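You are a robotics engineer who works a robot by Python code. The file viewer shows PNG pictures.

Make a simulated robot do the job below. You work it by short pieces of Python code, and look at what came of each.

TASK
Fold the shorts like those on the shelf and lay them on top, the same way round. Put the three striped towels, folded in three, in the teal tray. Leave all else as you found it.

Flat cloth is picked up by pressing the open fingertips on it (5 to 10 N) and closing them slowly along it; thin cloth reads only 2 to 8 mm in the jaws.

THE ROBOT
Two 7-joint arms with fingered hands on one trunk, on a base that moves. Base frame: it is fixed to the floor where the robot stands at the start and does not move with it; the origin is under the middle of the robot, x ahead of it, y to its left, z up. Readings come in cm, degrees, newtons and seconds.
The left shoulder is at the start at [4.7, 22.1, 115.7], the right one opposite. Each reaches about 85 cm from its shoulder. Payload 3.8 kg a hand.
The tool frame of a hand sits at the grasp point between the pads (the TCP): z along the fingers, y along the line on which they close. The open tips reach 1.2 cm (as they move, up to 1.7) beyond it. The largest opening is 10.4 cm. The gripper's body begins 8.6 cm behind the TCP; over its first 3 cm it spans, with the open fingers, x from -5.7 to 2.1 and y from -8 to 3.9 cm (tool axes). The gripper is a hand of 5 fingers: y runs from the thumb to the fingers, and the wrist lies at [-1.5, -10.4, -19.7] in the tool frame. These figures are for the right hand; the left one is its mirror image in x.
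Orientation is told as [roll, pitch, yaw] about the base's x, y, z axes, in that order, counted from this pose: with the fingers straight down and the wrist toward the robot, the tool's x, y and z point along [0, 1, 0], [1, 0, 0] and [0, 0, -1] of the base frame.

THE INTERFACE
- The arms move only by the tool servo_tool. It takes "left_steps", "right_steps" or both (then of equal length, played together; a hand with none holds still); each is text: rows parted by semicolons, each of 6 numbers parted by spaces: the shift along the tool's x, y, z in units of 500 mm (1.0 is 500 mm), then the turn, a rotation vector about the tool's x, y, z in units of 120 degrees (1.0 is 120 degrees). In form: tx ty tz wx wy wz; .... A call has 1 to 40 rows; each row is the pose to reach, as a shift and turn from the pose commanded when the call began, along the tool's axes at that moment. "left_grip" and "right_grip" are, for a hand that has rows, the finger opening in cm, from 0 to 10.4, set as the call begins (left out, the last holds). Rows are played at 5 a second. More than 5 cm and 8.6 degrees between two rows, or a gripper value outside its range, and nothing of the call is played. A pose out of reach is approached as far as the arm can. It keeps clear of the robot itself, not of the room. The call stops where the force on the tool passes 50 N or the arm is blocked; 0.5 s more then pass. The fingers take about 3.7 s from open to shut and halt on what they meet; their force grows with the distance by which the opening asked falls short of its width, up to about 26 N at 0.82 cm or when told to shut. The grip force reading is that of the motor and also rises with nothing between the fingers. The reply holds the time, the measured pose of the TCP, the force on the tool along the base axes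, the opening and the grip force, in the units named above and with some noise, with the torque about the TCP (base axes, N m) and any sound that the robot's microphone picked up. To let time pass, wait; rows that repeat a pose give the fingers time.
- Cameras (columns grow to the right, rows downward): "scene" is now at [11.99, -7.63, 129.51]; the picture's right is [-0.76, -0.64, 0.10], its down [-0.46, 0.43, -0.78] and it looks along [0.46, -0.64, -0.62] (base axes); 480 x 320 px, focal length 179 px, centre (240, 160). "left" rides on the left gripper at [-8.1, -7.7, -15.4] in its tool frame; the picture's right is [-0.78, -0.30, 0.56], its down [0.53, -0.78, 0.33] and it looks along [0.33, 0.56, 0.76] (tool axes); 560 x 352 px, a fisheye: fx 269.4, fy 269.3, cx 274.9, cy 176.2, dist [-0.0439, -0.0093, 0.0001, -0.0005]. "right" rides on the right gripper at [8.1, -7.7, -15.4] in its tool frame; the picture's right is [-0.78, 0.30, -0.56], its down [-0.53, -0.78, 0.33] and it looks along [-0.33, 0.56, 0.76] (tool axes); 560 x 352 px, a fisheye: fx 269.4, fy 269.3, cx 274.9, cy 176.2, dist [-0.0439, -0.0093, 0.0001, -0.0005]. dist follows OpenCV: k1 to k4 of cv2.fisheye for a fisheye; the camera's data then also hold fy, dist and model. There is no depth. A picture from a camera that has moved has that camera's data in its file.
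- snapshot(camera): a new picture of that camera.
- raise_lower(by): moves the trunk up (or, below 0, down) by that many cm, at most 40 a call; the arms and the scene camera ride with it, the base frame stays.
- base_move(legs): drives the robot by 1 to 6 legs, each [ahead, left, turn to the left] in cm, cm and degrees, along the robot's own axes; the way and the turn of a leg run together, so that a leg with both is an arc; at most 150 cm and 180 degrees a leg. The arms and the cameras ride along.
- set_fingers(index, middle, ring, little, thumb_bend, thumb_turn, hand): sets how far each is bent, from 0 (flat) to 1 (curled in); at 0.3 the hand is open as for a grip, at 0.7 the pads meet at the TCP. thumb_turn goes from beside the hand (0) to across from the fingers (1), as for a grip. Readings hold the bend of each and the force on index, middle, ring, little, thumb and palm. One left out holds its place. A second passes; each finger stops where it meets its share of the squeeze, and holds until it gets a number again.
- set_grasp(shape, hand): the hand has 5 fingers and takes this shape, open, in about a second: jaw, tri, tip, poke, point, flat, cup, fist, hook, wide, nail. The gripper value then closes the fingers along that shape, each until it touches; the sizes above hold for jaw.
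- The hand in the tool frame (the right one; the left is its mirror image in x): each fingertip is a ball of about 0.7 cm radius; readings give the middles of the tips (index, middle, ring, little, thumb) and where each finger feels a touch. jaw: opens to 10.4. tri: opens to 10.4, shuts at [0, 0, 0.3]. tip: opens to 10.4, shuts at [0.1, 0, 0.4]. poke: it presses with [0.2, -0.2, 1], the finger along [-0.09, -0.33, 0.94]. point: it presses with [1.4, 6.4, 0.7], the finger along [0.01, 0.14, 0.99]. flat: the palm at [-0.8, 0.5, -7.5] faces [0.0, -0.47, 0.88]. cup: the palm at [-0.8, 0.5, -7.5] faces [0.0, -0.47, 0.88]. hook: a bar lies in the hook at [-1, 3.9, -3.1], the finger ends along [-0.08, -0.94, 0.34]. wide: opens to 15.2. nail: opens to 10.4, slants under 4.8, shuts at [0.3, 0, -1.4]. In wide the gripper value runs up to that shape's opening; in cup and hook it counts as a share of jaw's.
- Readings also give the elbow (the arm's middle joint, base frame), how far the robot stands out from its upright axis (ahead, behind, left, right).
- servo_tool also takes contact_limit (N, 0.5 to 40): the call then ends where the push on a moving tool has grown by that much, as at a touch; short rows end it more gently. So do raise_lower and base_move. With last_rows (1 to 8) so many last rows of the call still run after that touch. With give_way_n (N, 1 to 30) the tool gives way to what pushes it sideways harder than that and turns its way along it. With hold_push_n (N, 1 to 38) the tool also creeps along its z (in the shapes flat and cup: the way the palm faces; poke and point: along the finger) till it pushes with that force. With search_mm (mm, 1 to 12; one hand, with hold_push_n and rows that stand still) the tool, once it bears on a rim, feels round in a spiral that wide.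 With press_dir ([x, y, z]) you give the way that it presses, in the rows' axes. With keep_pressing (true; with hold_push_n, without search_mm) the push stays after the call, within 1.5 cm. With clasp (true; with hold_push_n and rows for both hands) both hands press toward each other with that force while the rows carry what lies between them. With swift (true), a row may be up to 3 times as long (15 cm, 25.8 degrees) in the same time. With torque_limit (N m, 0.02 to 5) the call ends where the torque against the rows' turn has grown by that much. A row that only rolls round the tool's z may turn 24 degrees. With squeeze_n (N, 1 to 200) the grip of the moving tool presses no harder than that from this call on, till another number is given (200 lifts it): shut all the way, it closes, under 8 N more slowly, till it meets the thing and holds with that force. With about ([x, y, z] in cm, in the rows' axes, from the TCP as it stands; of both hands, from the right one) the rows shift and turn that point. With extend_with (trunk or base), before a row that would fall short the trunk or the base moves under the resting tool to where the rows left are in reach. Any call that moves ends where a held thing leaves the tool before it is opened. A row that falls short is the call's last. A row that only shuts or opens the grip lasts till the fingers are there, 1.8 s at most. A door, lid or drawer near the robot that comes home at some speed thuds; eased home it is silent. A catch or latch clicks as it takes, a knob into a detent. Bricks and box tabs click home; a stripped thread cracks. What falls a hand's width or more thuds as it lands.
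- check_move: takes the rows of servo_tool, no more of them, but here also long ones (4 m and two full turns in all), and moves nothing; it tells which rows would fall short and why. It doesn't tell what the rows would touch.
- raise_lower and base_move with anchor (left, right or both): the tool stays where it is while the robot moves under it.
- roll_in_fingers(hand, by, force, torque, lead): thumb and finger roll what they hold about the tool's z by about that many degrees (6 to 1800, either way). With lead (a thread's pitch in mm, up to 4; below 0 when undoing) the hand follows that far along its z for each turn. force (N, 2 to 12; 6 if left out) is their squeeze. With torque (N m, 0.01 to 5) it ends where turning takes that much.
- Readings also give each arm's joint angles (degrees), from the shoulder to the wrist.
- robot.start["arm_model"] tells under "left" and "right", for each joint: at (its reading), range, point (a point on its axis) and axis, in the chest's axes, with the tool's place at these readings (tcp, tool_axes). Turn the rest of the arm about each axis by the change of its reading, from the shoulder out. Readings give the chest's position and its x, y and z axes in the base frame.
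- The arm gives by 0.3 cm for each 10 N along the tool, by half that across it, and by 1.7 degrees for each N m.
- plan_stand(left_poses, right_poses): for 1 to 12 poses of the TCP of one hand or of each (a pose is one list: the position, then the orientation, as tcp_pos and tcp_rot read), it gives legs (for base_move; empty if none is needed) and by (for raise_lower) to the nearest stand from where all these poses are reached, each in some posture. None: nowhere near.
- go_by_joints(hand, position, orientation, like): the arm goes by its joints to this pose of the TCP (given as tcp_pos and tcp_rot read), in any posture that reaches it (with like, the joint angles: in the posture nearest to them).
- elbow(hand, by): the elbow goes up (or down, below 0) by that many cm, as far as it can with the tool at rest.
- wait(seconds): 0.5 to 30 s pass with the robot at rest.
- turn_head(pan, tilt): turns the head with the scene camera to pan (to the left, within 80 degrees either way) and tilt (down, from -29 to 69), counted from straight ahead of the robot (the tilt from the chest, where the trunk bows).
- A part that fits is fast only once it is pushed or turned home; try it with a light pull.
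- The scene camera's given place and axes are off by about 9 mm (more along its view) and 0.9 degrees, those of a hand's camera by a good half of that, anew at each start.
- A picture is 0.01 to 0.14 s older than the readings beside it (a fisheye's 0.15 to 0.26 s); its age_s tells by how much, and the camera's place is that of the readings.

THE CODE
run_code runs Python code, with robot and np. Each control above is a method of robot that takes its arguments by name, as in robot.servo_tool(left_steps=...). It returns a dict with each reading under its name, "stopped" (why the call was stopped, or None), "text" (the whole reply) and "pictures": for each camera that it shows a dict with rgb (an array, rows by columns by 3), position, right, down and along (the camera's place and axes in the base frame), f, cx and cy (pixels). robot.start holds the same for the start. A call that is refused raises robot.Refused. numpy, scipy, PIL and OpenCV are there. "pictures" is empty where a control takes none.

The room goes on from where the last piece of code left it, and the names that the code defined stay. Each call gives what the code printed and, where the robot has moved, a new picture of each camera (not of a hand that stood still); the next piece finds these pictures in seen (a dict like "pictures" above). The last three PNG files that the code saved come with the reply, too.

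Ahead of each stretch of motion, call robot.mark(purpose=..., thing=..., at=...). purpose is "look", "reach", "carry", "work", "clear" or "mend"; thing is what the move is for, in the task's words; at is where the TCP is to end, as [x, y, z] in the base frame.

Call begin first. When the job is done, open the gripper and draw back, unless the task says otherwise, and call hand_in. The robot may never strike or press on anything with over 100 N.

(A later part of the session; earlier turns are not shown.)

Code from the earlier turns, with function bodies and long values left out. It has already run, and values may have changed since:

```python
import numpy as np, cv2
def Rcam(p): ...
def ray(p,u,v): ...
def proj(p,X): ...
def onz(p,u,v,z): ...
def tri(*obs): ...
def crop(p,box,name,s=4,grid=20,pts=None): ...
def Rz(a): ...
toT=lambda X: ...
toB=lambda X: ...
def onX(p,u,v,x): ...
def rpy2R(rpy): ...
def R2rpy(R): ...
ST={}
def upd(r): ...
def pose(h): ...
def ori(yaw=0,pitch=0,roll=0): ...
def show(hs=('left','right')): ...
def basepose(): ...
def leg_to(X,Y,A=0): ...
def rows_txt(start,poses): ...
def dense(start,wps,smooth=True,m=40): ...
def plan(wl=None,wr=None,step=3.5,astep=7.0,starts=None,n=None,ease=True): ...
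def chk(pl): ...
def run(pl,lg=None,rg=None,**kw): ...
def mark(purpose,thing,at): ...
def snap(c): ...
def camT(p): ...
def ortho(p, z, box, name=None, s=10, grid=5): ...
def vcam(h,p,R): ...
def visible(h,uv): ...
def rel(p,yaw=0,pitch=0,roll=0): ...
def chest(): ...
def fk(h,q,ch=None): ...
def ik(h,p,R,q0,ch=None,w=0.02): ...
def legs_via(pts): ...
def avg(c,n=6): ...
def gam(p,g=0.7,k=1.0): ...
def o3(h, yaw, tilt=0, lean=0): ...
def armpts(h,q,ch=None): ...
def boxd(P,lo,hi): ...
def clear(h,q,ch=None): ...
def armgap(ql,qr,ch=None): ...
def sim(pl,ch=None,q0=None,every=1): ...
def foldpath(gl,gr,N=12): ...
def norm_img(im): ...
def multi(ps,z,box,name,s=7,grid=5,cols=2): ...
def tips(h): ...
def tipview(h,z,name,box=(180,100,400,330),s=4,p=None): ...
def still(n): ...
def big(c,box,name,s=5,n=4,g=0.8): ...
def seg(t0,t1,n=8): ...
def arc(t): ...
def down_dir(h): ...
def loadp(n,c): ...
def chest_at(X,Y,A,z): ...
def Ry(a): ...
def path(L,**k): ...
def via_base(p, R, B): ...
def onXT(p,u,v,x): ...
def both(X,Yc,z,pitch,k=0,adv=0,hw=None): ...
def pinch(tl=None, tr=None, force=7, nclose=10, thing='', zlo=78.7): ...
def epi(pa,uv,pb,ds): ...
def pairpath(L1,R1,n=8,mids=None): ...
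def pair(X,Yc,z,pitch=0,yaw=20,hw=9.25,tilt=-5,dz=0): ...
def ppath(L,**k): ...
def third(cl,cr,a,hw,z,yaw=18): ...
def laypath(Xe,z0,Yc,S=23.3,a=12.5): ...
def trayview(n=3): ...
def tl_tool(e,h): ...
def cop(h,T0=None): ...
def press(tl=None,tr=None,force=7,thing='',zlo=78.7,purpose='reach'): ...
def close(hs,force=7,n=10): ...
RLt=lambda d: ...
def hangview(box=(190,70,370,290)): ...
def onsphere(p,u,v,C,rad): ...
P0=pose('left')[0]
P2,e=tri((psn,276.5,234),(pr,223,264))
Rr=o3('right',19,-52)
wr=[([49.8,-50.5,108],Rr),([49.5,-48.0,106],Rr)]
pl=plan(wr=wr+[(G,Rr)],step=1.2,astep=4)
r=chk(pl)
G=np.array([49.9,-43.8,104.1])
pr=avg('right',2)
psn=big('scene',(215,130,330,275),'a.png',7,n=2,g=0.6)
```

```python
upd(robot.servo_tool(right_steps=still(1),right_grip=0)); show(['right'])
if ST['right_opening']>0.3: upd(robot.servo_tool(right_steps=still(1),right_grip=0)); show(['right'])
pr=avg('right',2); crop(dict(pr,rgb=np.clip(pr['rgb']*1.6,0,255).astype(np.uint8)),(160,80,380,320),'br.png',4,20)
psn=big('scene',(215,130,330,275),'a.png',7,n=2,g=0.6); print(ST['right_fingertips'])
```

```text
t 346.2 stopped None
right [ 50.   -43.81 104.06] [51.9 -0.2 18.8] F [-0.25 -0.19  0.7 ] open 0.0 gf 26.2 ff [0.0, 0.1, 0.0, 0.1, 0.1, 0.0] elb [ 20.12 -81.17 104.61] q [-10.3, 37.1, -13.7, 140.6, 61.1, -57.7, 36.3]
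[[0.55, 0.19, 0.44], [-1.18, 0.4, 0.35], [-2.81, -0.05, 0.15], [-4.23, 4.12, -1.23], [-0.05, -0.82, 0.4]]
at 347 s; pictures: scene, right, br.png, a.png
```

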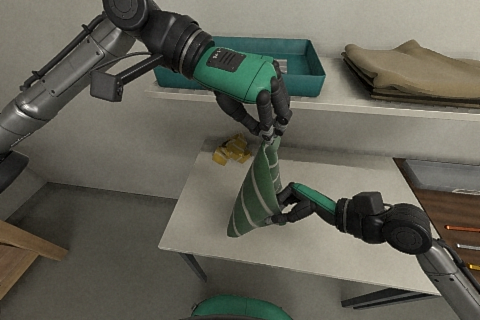

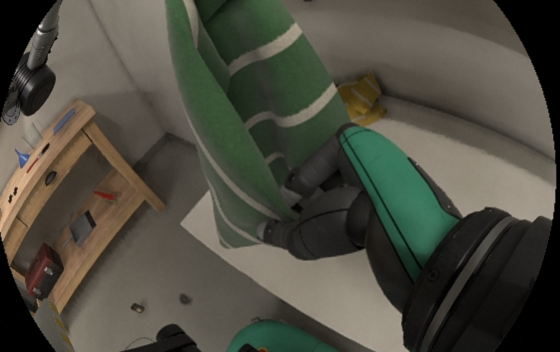

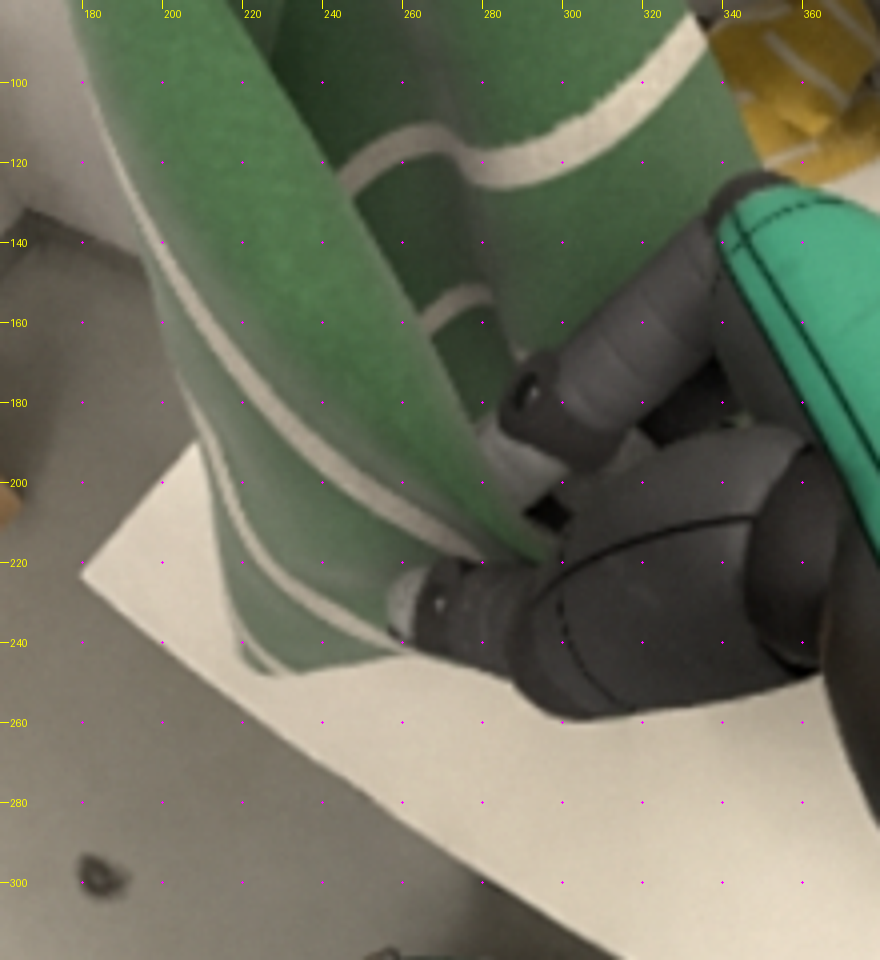

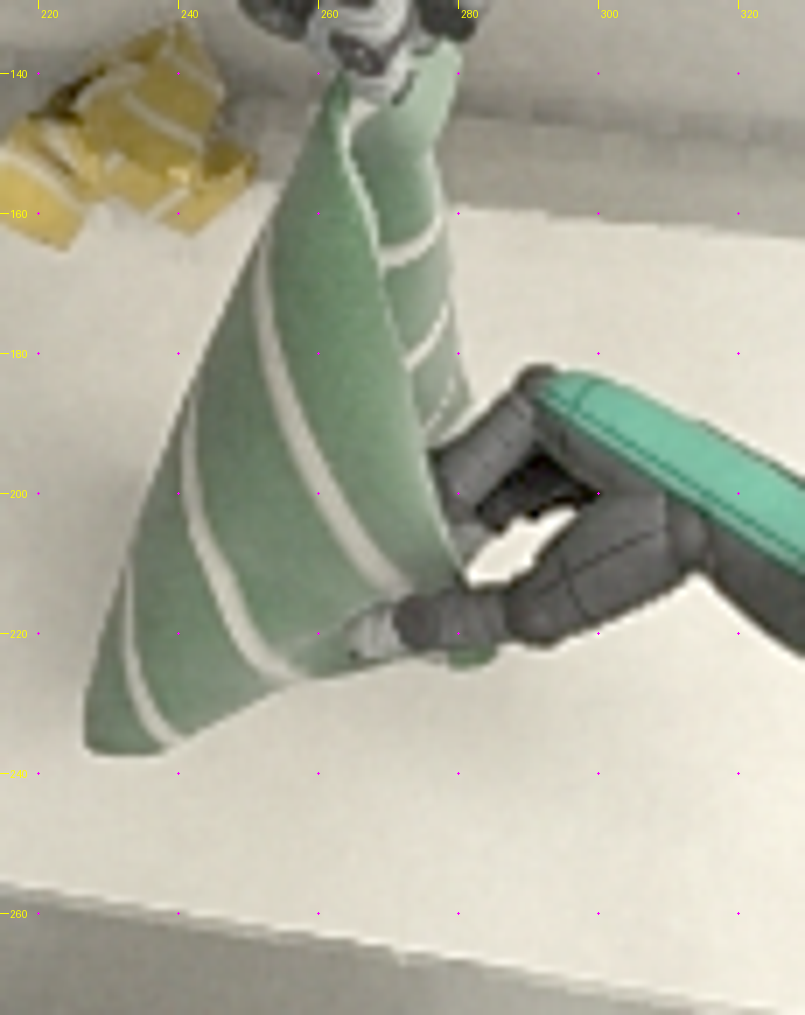

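```python
L1=(np.array([58,-42,116.5]),o3('left',-20,-5,0)); R1=(np.array([58,-60.3,112.8]),o3('right',20,-12,0))
wl,wr=pairpath(L1,R1,n=8); pl=plan(wl,wr,step=1.6,astep=4.5); r=chk(pl); q=sim(pl,every=3)
```

```text
every row is in reach
left fingertips at the last pose, as now bent (base frame): [[40.9, -59.1, 116.2], [42.0, -57.9, 116.0], [43.0, -56.4, 116.1], [44.1, -55.3, 117.3], [40.6, -57.9, 116.1]]
right fingertips at the last pose, as now bent (base frame): [[35.4, -75.2, 112.5], [35.6, -77.0, 112.1], [35.3, -78.6, 112.1], [39.3, -80.2, 113.1], [34.4, -75.9, 112.4]]
0  | l [ 54 -42 123] e0.0 q[ 67  49 -48 121 119 -64 -50] el[ 42   1 121] c[12.2 38.9 41.2] | r [ 50 -44 104] e0.0 q[-10  38 -13 141  61 -58  36] el[ 20 -81 105] c[15.3 26.4 46.5] gap 9.5
3  | l [ 55 -41 122] e0.0 q[ 69  53 -50 125 113 -59 -35] el[ 41   2 123] c[11.3 40.5 43.3] | r [ 51 -47 105] e0.0 q[ -8  41  -9 141  63 -62  36] el[ 21 -83 106] c[13.9 27.7 45.7] gap 10.7
6  | l [ 55 -41 122] e0.0 q[ 72  56 -53 129 103 -56 -17] el[ 40   3 124] c[10.4 41.9 43.2] | r [ 52 -50 105] e0.0 q[ -6  45  -6 142  65 -65  36] el[ 22 -84 107] c[12.5 29.3 44.8] gap 11.7
9  | l [ 56 -41 121] e0.0 q[ 75  56 -55 132  93 -57   2] el[ 40   3 125] c[ 9.4 42.8 42.5] | r [ 53 -52 107] e0.0 q[ -3  48  -3 142  67 -69  35] el[ 24 -86 109] c[11.  30.8 43.9] gap 12.7
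12  | l [ 56 -41 120] e0.0 q[ 77  55 -58 134  82 -61  21] el[ 41   2 125] c[ 8.4 43.2 41.8] | r [ 54 -54 108] e0.0 q[  1  51  -1 141  68 -73  35] el[ 25 -87 110] c[ 9.6 32.1 43. ] gap 13.3
15  | l [ 57 -41 119] e0.0 q[ 80  51 -61 134  73 -69  38] el[ 43   1 126] c[ 7.5 43.1 41.1] | r [ 55 -57 109] e0.0 q[  6  54  -1 140  69 -76  34] el[ 26 -88 111] c[ 8.4 32.8 42.1] gap 13.3
18  | l [ 57 -41 118] e0.0 q[ 82  46 -65 133  67 -78  53] el[ 45  -1 126] c[ 6.8 42.9 40.5] | r [ 57 -58 111] e0.0 q[ 12  56  -2 139  70 -80  33] el[ 28 -88 113] c[ 7.4 33.3 41. ] gap 12.6
21  | l [ 58 -42 117] e0.0 q[ 84  40 -68 130  64 -87  66] el[ 47  -4 126] c[ 6.2 42.8 39.9] | r [ 58 -60 113] e0.0 q[ 19  58  -5 137  70 -84  33] el[ 30 -89 114] c[ 6.3 33.9 39.9] gap 8.8
22  | l [ 58 -42 117] e0.0 q[ 85  39 -69 130  63 -89  68] el[ 47  -4 126] c[ 6.1 42.8 39.8] | r [ 58 -60 113] e0.0 q[ 21  58  -5 137  70 -85  32] el[ 30 -89 115] c[ 6.2 34.  39.7] gap 8.2
at 348 s; pictures: scene
```

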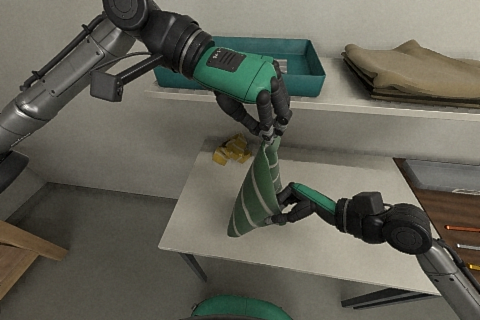

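```python
mark('work','green striped towel',R1[0]); run(pl); upd(robot.wait(seconds=1.0)); show()
ps=hangview((220,100,400,300))
```

```text
t 353.6 stopped None
left [ 57.99 -41.9  116.46] [ -5.1   0.  -19.9] F [-0.07  0.19 -0.3 ] open 0.0 gf 26.0 ff [0.0, 0.1, 0.0, 0.1, 0.0, 0.1] elb [ 46.88  -3.74 126.8 ] q [85.5, 39.0, -69.6, 129.7, 63.8, -87.9, 68.7]
right [ 57.95 -60.3  112.81] [12.2  0.  19.9] F [-0.26  0.44 -0.1 ] open 0.0 gf 25.8 ff [0.0, 0.1, 0.0, 0.0, 0.1, 0.0] elb [ 29.99 -89.   114.71] q [20.6, 58.6, -5.0, 137.1, 70.4, -84.6, 32.6]
at 354 s; pictures: scene, right, left, a.png, left_n.png, right_n.png
```

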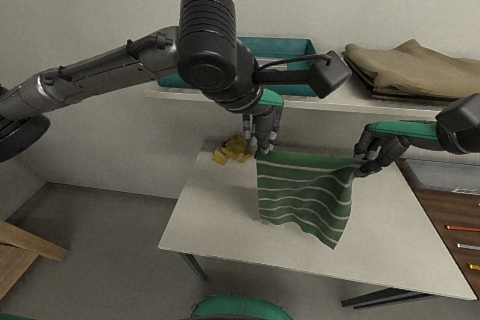

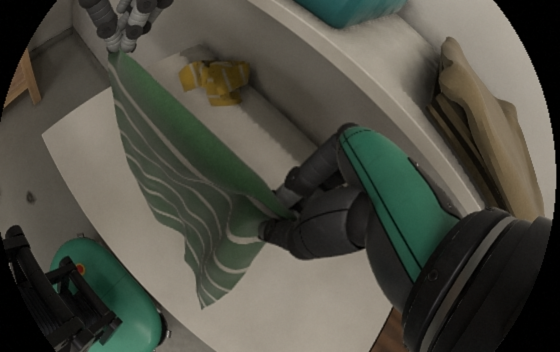

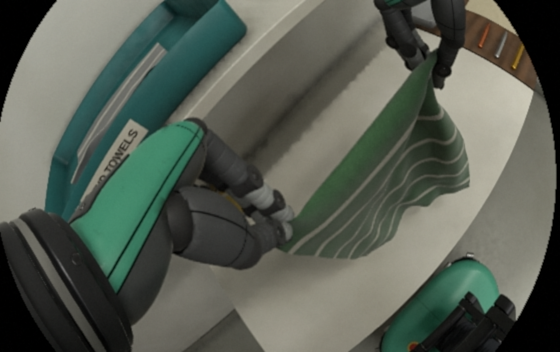

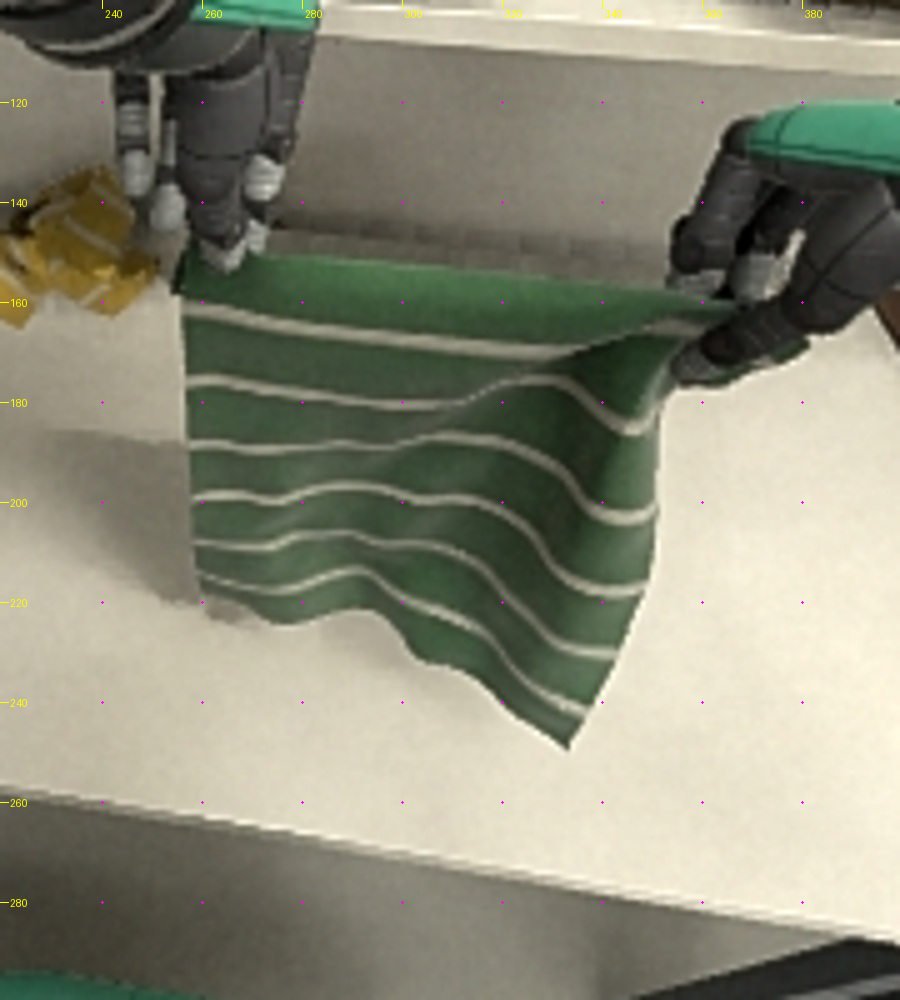

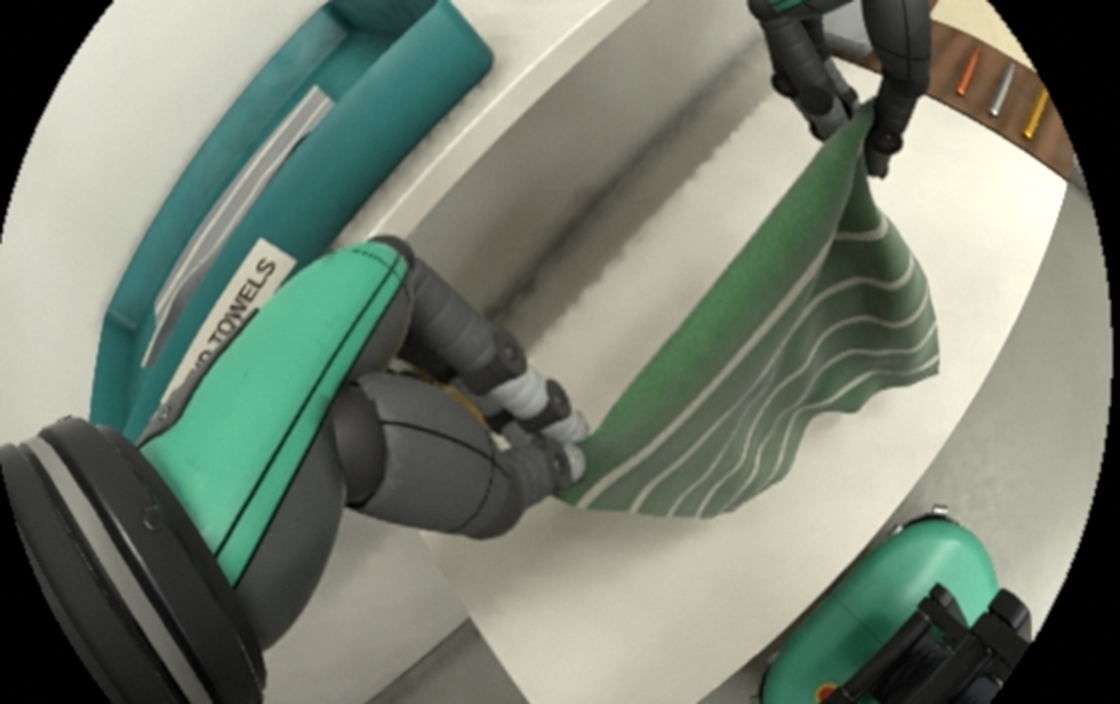

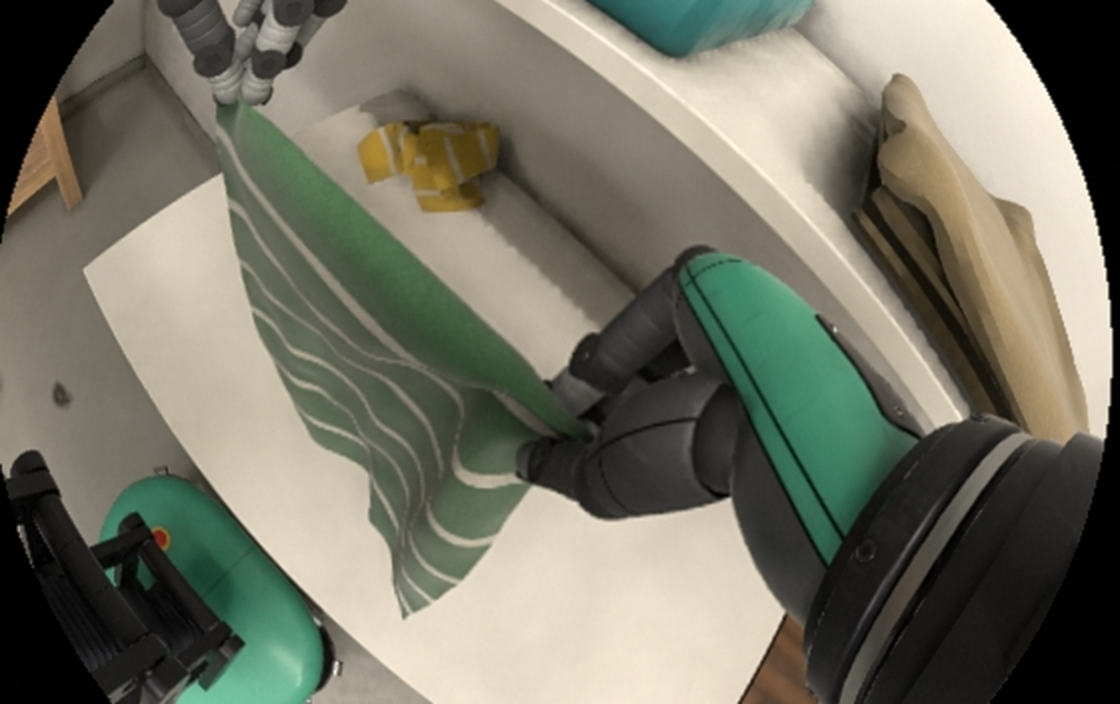

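```python
s,l,r=ps['scene'],ps['left'],ps['right']
print(tri((s,333.5,249),(l,469,186),(r,202,309)))
print(tri((s,259.5,218),(r,155,218)), tri((s,259.5,218),(l,352,258.5)))
print('s2L',tri((s,256,161.5),(l,291,253)),'s3R',tri((s,351,183),(l,442,110),(r,262,240)))
```

```text
(array([ 51.14, -63.93,  87.43]), [0.87, 0.38, 1.03])
(array([ 59.71, -44.62,  78.72]), [1.48, 1.48]) (array([ 59.88, -42.31,  82.51]), [1.38, 1.38])
s2L (array([ 57.36, -40.59, 112.41]), [0.02, 0.02]) s3R (array([ 56.88, -60.77, 109.56]), [0.59, 0.62, 0.96])
at 354 s; pictures: none, as the robot has not moved
```

```python
def HL(X,Y,z,p,yaw=20,t=-5,ln=0): return (np.array([X,Y,z],float),Ry(p)@o3('left',-yaw,t,ln))
def HR(X,Y,z,p,yaw=20,t=-5,ln=0): return (np.array([X,Y,z],float),Ry(p)@o3('right',yaw,t,ln))
wl=[HL(56.5,-44,111,0,24),HL(61,-45,105.5,-3,22),HL(71,-45,95.5,-11),HL(81,-45,86.5,-16),HL(88.5,-45,81,-17)]
wr=[HR(56.5,-62,105.3,0,26),HR(61,-63,99.8,-1,24,-3),HR(70.5,-63,90,-6,20,-2),HR(78.5,-63,83,-10,20,-2),HR(83,-63,81.5,-12,20,-2)]
print([round(np.linalg.norm(a[0]-b[0]),1) for a,b in zip(wl,wr)])
pl=plan(wl,wr,step=1.8); r=chk(pl); q=sim(pl,every=3)
```

```text
[np.float64(18.9), np.float64(18.9), np.float64(18.8), np.float64(18.5), np.float64(18.8)]
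left hand would fall short: row 29, 30 (row 29: the arm is stretched; short by 0.3 cm and 0.0 degrees; the last pose is in reach with the trunk moved by -10.0 cm; with extend_with the robot looks for a place from which the rows are in reach)
left fingertips at the last pose, as now bent (base frame): [[69.0, -71.9, 80.6], [70.0, -70.6, 80.7], [70.9, -69.1, 81.0], [71.7, -67.9, 82.3], [68.7, -70.7, 80.5]]
right fingertips at the last pose, as now bent (base frame): [[58.4, -86.1, 81.1], [58.5, -87.8, 81.2], [58.0, -89.4, 81.5], [61.8, -90.7, 83.6], [57.3, -86.8, 80.9]]
0  | l [ 58 -42 116] e0.0 q[ 85  39 -70 130  63 -87  69] el[ 47  -4 126] c[ 6.3 42.7 40. ] | r [ 58 -60 112] e0.0 q[ 18  59  -4 138  69 -83  31] el[ 29 -89 115] c[ 6.4 34.2 39.9] gap 8.3
3  | l [ 57 -44 112] e0.0 q[ 81  38 -75 132  57 -84  69] el[ 47  -4 125] c[ 7.5 38.9 41. ] | r [ 57 -62 107] e0.0 q[  4  61  -1 140  63 -76  23] el[ 26 -90 114] c[ 7.9 33.6 40.9] gap 8.3
6  | l [ 59 -45 108] e0.0 q[ 78  36 -79 128  49 -80  69] el[ 47  -5 123] c[ 6.  34.9 39. ] | r [ 59 -63 102] e0.0 q[  3  59  -6 135  55 -71  19] el[ 25 -89 113] c[ 7.9 29.3 38.9] gap 7.7
9  | l [ 62 -45 104] e0.0 q[ 75  35 -84 122  40 -74  69] el[ 47  -6 121] c[ 4.6 30.8 35.6] | r [ 62 -63  98] e0.0 q[  6  54 -14 127  48 -67  16] el[ 26 -87 111] c[ 8.3 25.3 35.6] gap 7.0
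12  | l [ 66 -45 100] e0.0 q[ 72  33 -87 114  33 -67  68] el[ 47  -6 120] c[ 5.2 26.9 32. ] | r [ 66 -63  95] e0.0 q[  9  48 -19 118  42 -62  14] el[ 28 -85 109] c[ 8.4 21.5 32.1] gap 6.4
15  | l [ 70 -45  96] e0.0 q[ 69  31 -89 105  26 -60  68] el[ 47  -8 118] c[ 6.  23.  28.4] | r [ 70 -63  91] e0.0 q[ 13  43 -23 108  37 -57  11] el[ 29 -83 107] c[ 8.9 17.8 28.6] gap 5.8
18  | l [ 74 -45  93] e0.0 q[ 66  27 -90  94  22 -53  68] el[ 47  -9 117] c[ 6.7 19.2 24.5] | r [ 73 -63  88] e0.0 q[ 17  38 -26  98  35 -51   7] el[ 31 -81 106] c[ 9.2 14.7 25.4] gap 5.5
21  | l [ 78 -45  89] e0.0 q[ 64  22 -91  80  19 -44  67] el[ 47 -12 115] c[ 7.8 15.5 20.7] | r [ 76 -63  85] e0.0 q[ 21  34 -29  87  35 -45   3] el[ 33 -79 105] c[10.2 11.8 22.3] gap 5.3
24  | l [ 82 -45  86] e0.0 q[ 63  14 -91  63  17 -34  66] el[ 48 -16 114] c[10.1 11.9 16.7] | r [ 79 -63  83] e0.0 q[ 26  29 -31  76  37 -39  -3] el[ 35 -77 105] c[11.7  9.4 19.3] gap 5.2
27  | l [ 86 -45  83] e0.0 q[ 62   1 -94  35  25 -19  59] el[ 48 -22 114] c[10.2  8.7 12.4] | r [ 82 -63  82] e0.0 q[ 30  26 -32  67  39 -35  -7] el[ 37 -76 106] c[12.4  8.4 16.8] gap 5.5
29  | l [ 88 -45  81] e1.1 q[ 60 -11 -91  11  44  -9  36] el[ 46 -29 114] c[11.3  7.5 11.1] | r [ 83 -63  82] e0.0 q[ 33  24 -33  62  41 -33 -10] el[ 39 -75 106] c[12.9  8.  15.5] gap 5.7
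at 354 s; pictures: scene
```

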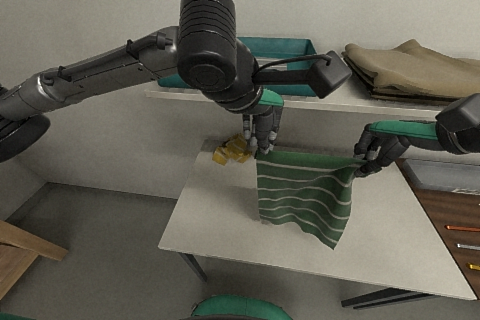

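```python
wl=[HL(54.8,-44,111,0,26),HL(59.5,-45,105.5,-3,22),HL(69.5,-45,95.7,-11),HL(79,-45,87,-17),HL(85.7,-45,81.8,-20)]
wr=[HR(56.5,-62,105.3,0,26),HR(61,-63,99.8,-1,24,-3),HR(70.3,-63,90,-6,20,-2),HR(77.5,-63,83.5,-10,20,-2),HR(81.5,-63.2,81.5,-12,20,-2)]
print([round(np.linalg.norm(a[0]-b[0]),1) for a,b in zip(wl,wr)])
pl=plan(wl,wr,step=1.6); r=chk(pl); q=sim(pl,every=6)
def tableview(box=(46,96,-80,-30),s=13):
    ps={c:avg(c,4) for c in ('scene','left','right')}
    q=[dict(ps[c],rgb=np.clip(ps[c]['rgb']*1.4,0,255).astype(np.uint8)) for c in ('scene','left','right')]
    multi(q,78.3,box,'m.png',s,2); return ps
if 'short' not in r['text']:
    mark('work','green striped towel',wl[-1][0]); run(pl); show(); ps=tableview()
```

```text
[np.float64(19.0), np.float64(18.9), np.float64(18.9), np.float64(18.4), np.float64(18.7)]
every row is in reach
left fingertips at the last pose, as now bent (base frame): [[66.4, -71.0, 81.5], [67.4, -69.7, 81.5], [68.3, -68.2, 81.8], [69.0, -67.0, 83.2], [66.0, -69.8, 81.3]]
right fingertips at the last pose, as now bent (base frame): [[56.9, -85.8, 81.1], [57.0, -87.6, 81.2], [56.5, -89.2, 81.5], [60.3, -90.4, 83.6], [55.8, -86.5, 80.9]]
0  | l [ 58 -42 116] e0.0 q[ 85  39 -70 130  63 -87  69] el[ 47  -4 126] c[ 6.5 42.7 40.2] | r [ 58 -60 112] e0.0 q[ 19  59  -4 138  70 -84  31] el[ 29 -89 115] c[ 6.4 34.2 39.9] gap 8.3
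6  | l [ 56 -44 109] e0.0 q[ 79  37 -78 132  51 -82  70] el[ 47  -5 123] c[ 8.3 36.  41.5] | r [ 58 -62 103] e0.0 q[  2  60  -4 137  57 -72  20] el[ 25 -89 114] c[ 8.1 30.3 39.8] gap 8.3
12  | l [ 63 -45 102] e0.0 q[ 73  35 -86 121  36 -72  70] el[ 47  -6 120] c[ 5.7 29.  35.3] | r [ 64 -63  97] e0.0 q[  8  51 -17 123  45 -65  15] el[ 27 -86 110] c[ 8.4 23.4 33.9] gap 6.8
18  | l [ 70 -45  96] e0.0 q[ 68  31 -90 106  24 -60  70] el[ 47  -8 118] c[ 7.2 22.1 28.9] | r [ 70 -63  90] e0.0 q[ 13  41 -24 106  36 -55  10] el[ 30 -83 107] c[ 9.2 16.7 27.9] gap 5.8
24  | l [ 77 -45  89] e0.0 q[ 64  23 -92  85  15 -46  71] el[ 47 -11 115] c[ 9.  15.5 22.1] | r [ 76 -63  85] e0.0 q[ 20  34 -29  89  35 -45   3] el[ 33 -79 105] c[10.4 11.8 22.7] gap 5.2
30  | l [ 84 -45  83] e0.0 q[ 60   9 -92  52   9 -27  71] el[ 47 -18 113] c[11.6  9.2 15. ] | r [ 80 -63  82] e0.0 q[ 28  28 -32  71  38 -36  -5] el[ 36 -76 106] c[12.5  8.6 18.1] gap 5.2
32  | l [ 86 -45  82] e0.0 q[ 60   3 -92  39   8 -20  71] el[ 47 -22 113] c[11.8  7.7 13.2] | r [ 82 -63  82] e0.0 q[ 30  26 -32  67  40 -34  -7] el[ 37 -76 106] c[13.  8. 17.] gap 5.4
t 360.9 stopped None
left [ 85.7  -44.91  81.85] [  2.2 -18.8 -21. ] F [-0.18 -1.33  0.1 ] open 0.0 gf 26.0 ff [0.0, 0.0, 0.0, 0.1, 0.0, 0.0] elb [ 47.1  -21.32 112.5 ] q [59.1, 3.2, -90.4, 39.5, 7.9, -21.0, 70.5]
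right [ 81.54 -63.23  81.51] [ -2.3 -11.1  20.8] F [0.52 1.55 0.  ] open 0.0 gf 25.1 ff [0.1, 0.0, 0.0, 0.0, 0.1, 0.0] elb [ 37.26 -75.93 105.89] q [30.1, 26.7, -33.1, 66.8, 40.1, -33.8, -7.6]
at 361 s; pictures: scene, right, left, _t.png, m.png
```

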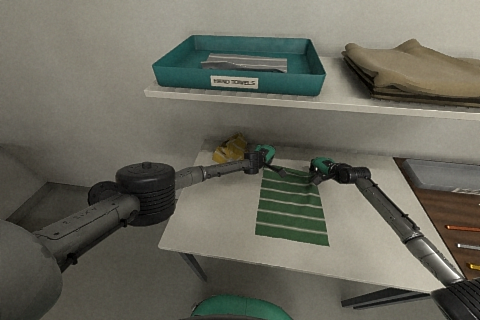

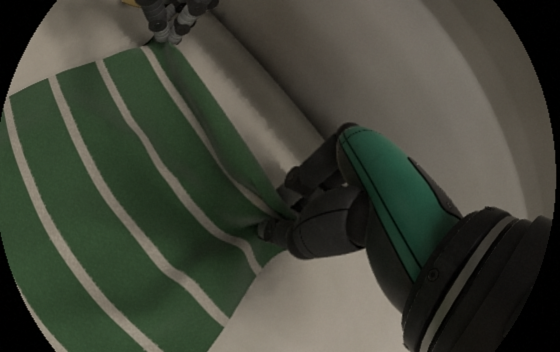

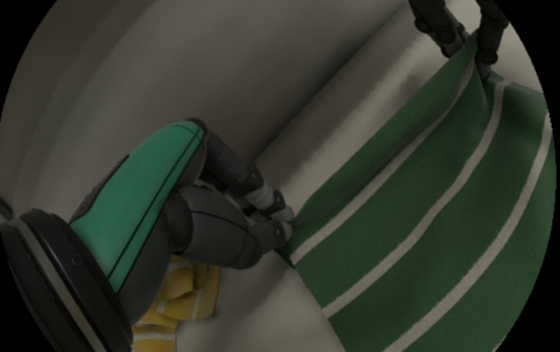

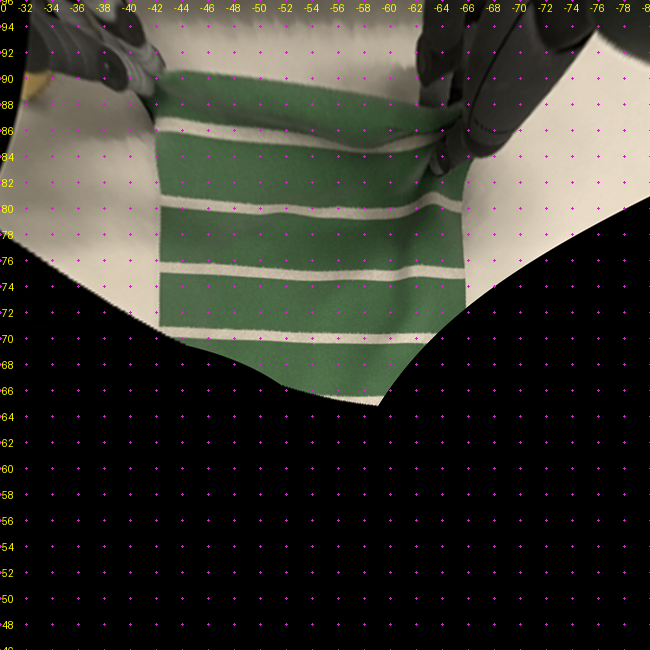

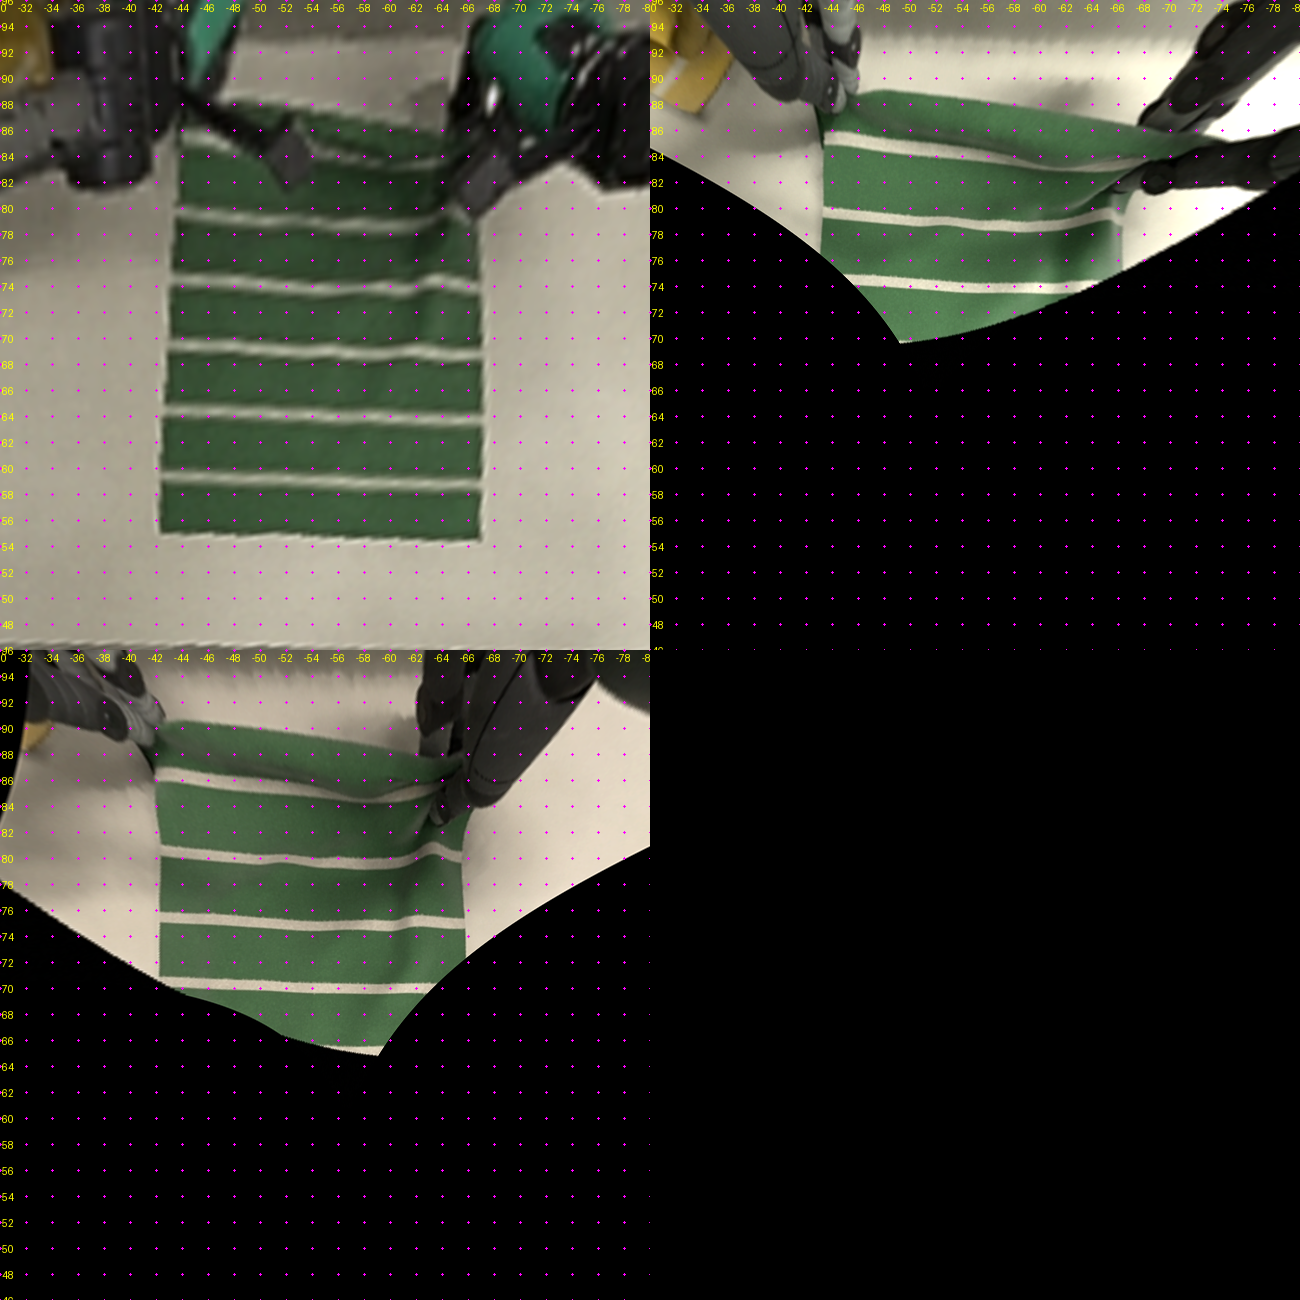

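```python
def third2(cl,cr,a,hw,z,yaw=18,ll=0.2,lr=1.5):
    cl=np.array(cl,float); cr=np.array(cr,float); v=(cl-cr)/np.linalg.norm(cl-cr); u=np.array([v[1],-v[0]]); c=(cl+cr)/2+u*a; ang=np.degrees(np.arctan2(u[1],u[0]))
    return (np.append(c+v*hw,z-0.15),o3('left',ang-yaw,-5,ll)),(np.append(c-v*hw,z+0.15),o3('right',ang+yaw,-5,lr)),ang
TL,TR,ang=third2((55.7,-41.9),(55.1,-66.4),11.4,8.6,83.3,yaw=20); print(TL[0],TR[0],ang)
(pl_,Rl_),(pr_,Rr_)=pose('left'),pose('right')
wl=[(pl_+[-0.5,0,4.5],Rl_),(np.array([76,-45.3,86.5]),Ry(-8)@TL[1]),TL]; wr=[(pr_+[-0.3,0,5.5],Rr_),(np.array([74.5,-63,87]),Ry(-5)@TR[1]),TR]
pl=plan(wl,wr,step=2.4); r=chk(pl); q=sim(pl,every=3)
if 'short' not in r['text']:
    mark('clear','green striped towel',wl[0][0]); upd(robot.servo_tool(left_steps=still(1),right_steps=still(1),left_grip=5.8,right_grip=5.8))
    mark('reach','green striped towel',TL[0]); run(plan(wl,wr,step=2.4)); show(); ps=tableview((50,92,-74,-36),16)
```

```text
[ 67.01 -45.83  83.15] [ 66.59 -63.03  83.45] -1.4028815326514714
every row is in reach
left fingertips at the last pose, as now bent (base frame): [[48.2, -65.6, 82.8], [49.3, -64.5, 82.6], [50.3, -63.0, 82.8], [51.5, -62.0, 83.9], [48.0, -64.5, 82.8]]
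right fingertips at the last pose, as now bent (base frame): [[42.8, -80.6, 83.0], [42.9, -82.4, 82.9], [42.3, -84.0, 83.0], [46.4, -85.6, 84.3], [41.7, -81.3, 83.0]]
0  | l [ 86 -45  83] e0.0 q[ 60   5 -91  43   9 -23  70] el[ 47 -20 113] c[11.6  8.6 13.3] | r [ 81 -63  83] e0.0 q[ 30  28 -33  69  40 -35  -6] el[ 37 -76 106] c[11.9  9.1 17. ] gap 5.5
3  | l [ 83 -45  86] e0.0 q[ 64  14 -92  62  17 -33  66] el[ 48 -16 115] c[ 9.6 12.5 15.8] | r [ 80 -63  87] e0.0 q[ 27  32 -30  81  39 -44   0] el[ 36 -78 106] c[ 7.7 13.5 18.8] gap 5.5
6  | l [ 76 -45  86] e0.0 q[ 65  20 -93  77  27 -42  64] el[ 48 -13 115] c[ 8.6 13.1 21.9] | r [ 75 -63  87] e0.0 q[ 21  37 -28  91  40 -49   5] el[ 33 -80 106] c[ 8.5 13.6 23.4] gap 5.5
9  | l [ 70 -46  84] e0.0 q[ 62  23 -95  86  27 -47  67] el[ 47 -11 114] c[11.7 11.1 27.9] | r [ 69 -63  85] e0.0 q[ 12  40 -26  99  39 -49   9] el[ 29 -82 106] c[12.4 11.4 28.7] gap 5.2
11  | l [ 67 -46  83] e0.0 q[ 60  25 -95  90  27 -49  69] el[ 46 -11 114] c[13.6 10.  30.8] | r [ 67 -63  83] e0.0 q[  8  42 -26 102  38 -49  11] el[ 27 -83 106] c[14.5 10.2 31.3] gap 5.0
t 365.2 stopped None
left [ 67.01 -45.74  83.16] [ -5.   -0.3 -21.4] F [ 0.06  0.44 -0.5 ] open 5.68 gf 0.0 ff [0.0, 0.0, 0.0, 0.0, 0.0, 0.0] elb [ 46.33 -10.48 114.19] q [61.8, 24.6, -97.1, 90.1, 27.0, -48.4, 70.2]
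right [ 66.55 -62.93  83.45] [ 4.8 -1.6 18. ] F [-0.13  0.06  0.1 ] open 5.98 gf 0.1 ff [0.0, 0.1, 0.1, 0.1, 0.0, 0.0] elb [ 27.17 -82.55 106.01] q [7.3, 41.6, -25.6, 102.5, 37.2, -49.3, 11.7]
at 365 s; pictures: scene, right, left, _t.png, m.png
```

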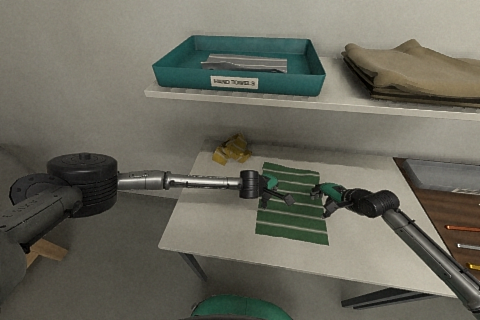

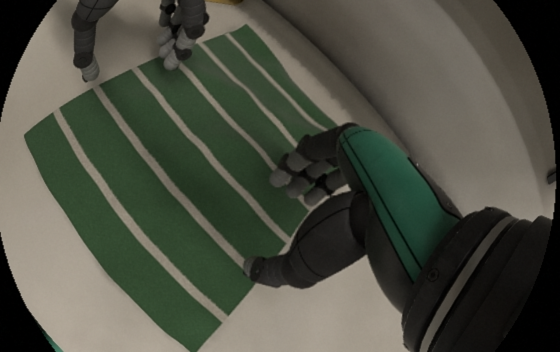

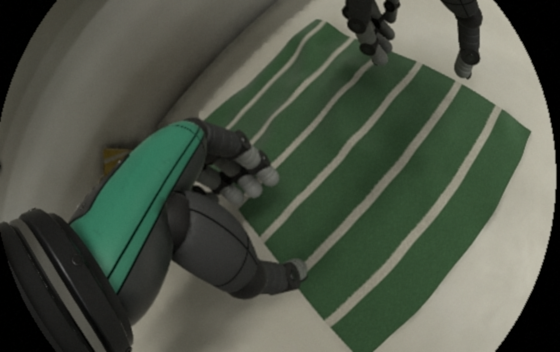

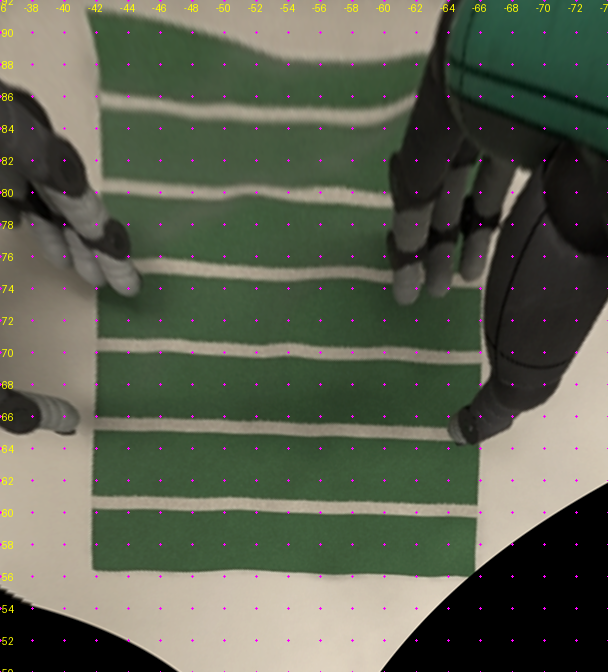

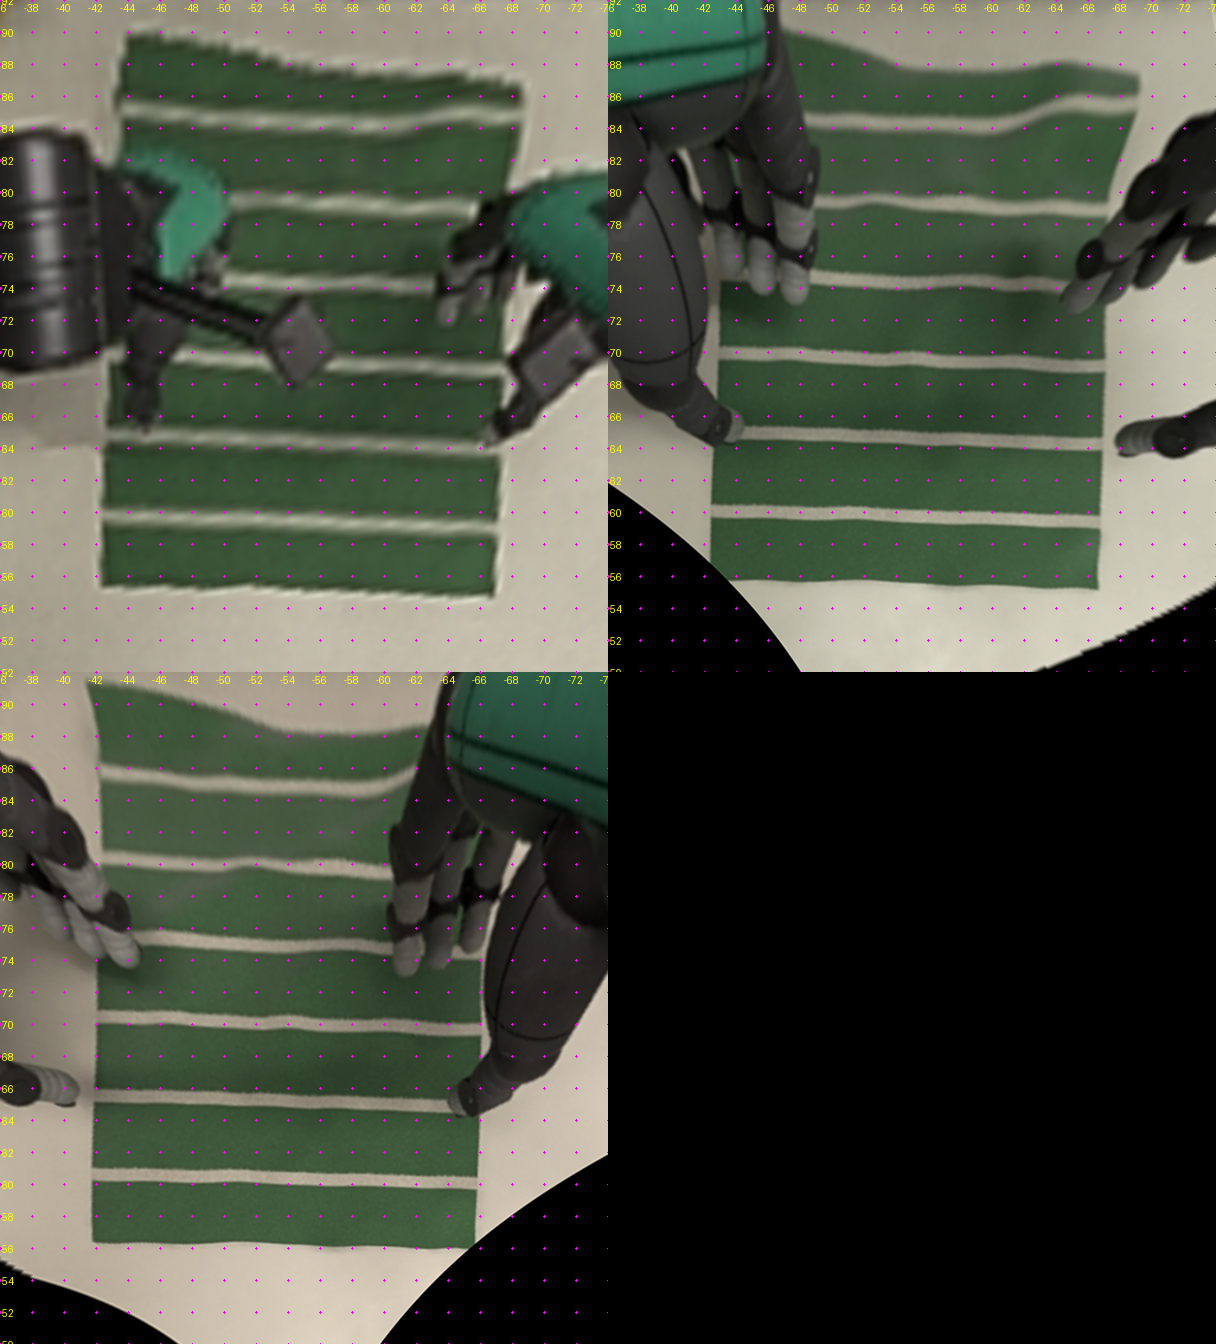

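```python
T0=press(tl=((67.7,-45.7),TL[1]),tr=((67.2,-62.95),TR[1]),thing='green striped towel')
```

```text
t 369.1 stopped None
left [ 67.71 -45.77  79.08] [ -5.   -0.4 -21.4] F [ 0.4   1.62 10.1 ] open 5.9 gf 0.0 ff [0.0, 0.0, 0.1, 0.0, 0.1, 0.0] elb [ 45.69 -12.29 112.31] q [57.7, 21.1, -97.0, 81.1, 24.4, -43.1, 69.3]
right [ 67.33 -62.94  79.5 ] [ 4.8 -1.8 18.5] F [ 0.66 -0.09  8.1 ] open 3.81 gf 0.6 ff [0.0, 0.0, 0.0, 0.1, 0.0, 0.0] elb [ 27.84 -81.15 105.12] q [9.0, 38.3, -28.3, 93.9, 37.5, -43.9, 7.4]
left cop [ -1.5   0.7 -10.2] raw [ -1.   -0.1 -10.2]
right cop [-1.5 -0.5 -8.1] raw [-1.5 -0.8 -8.1]
at 369 s; pictures: scene, right, left
```

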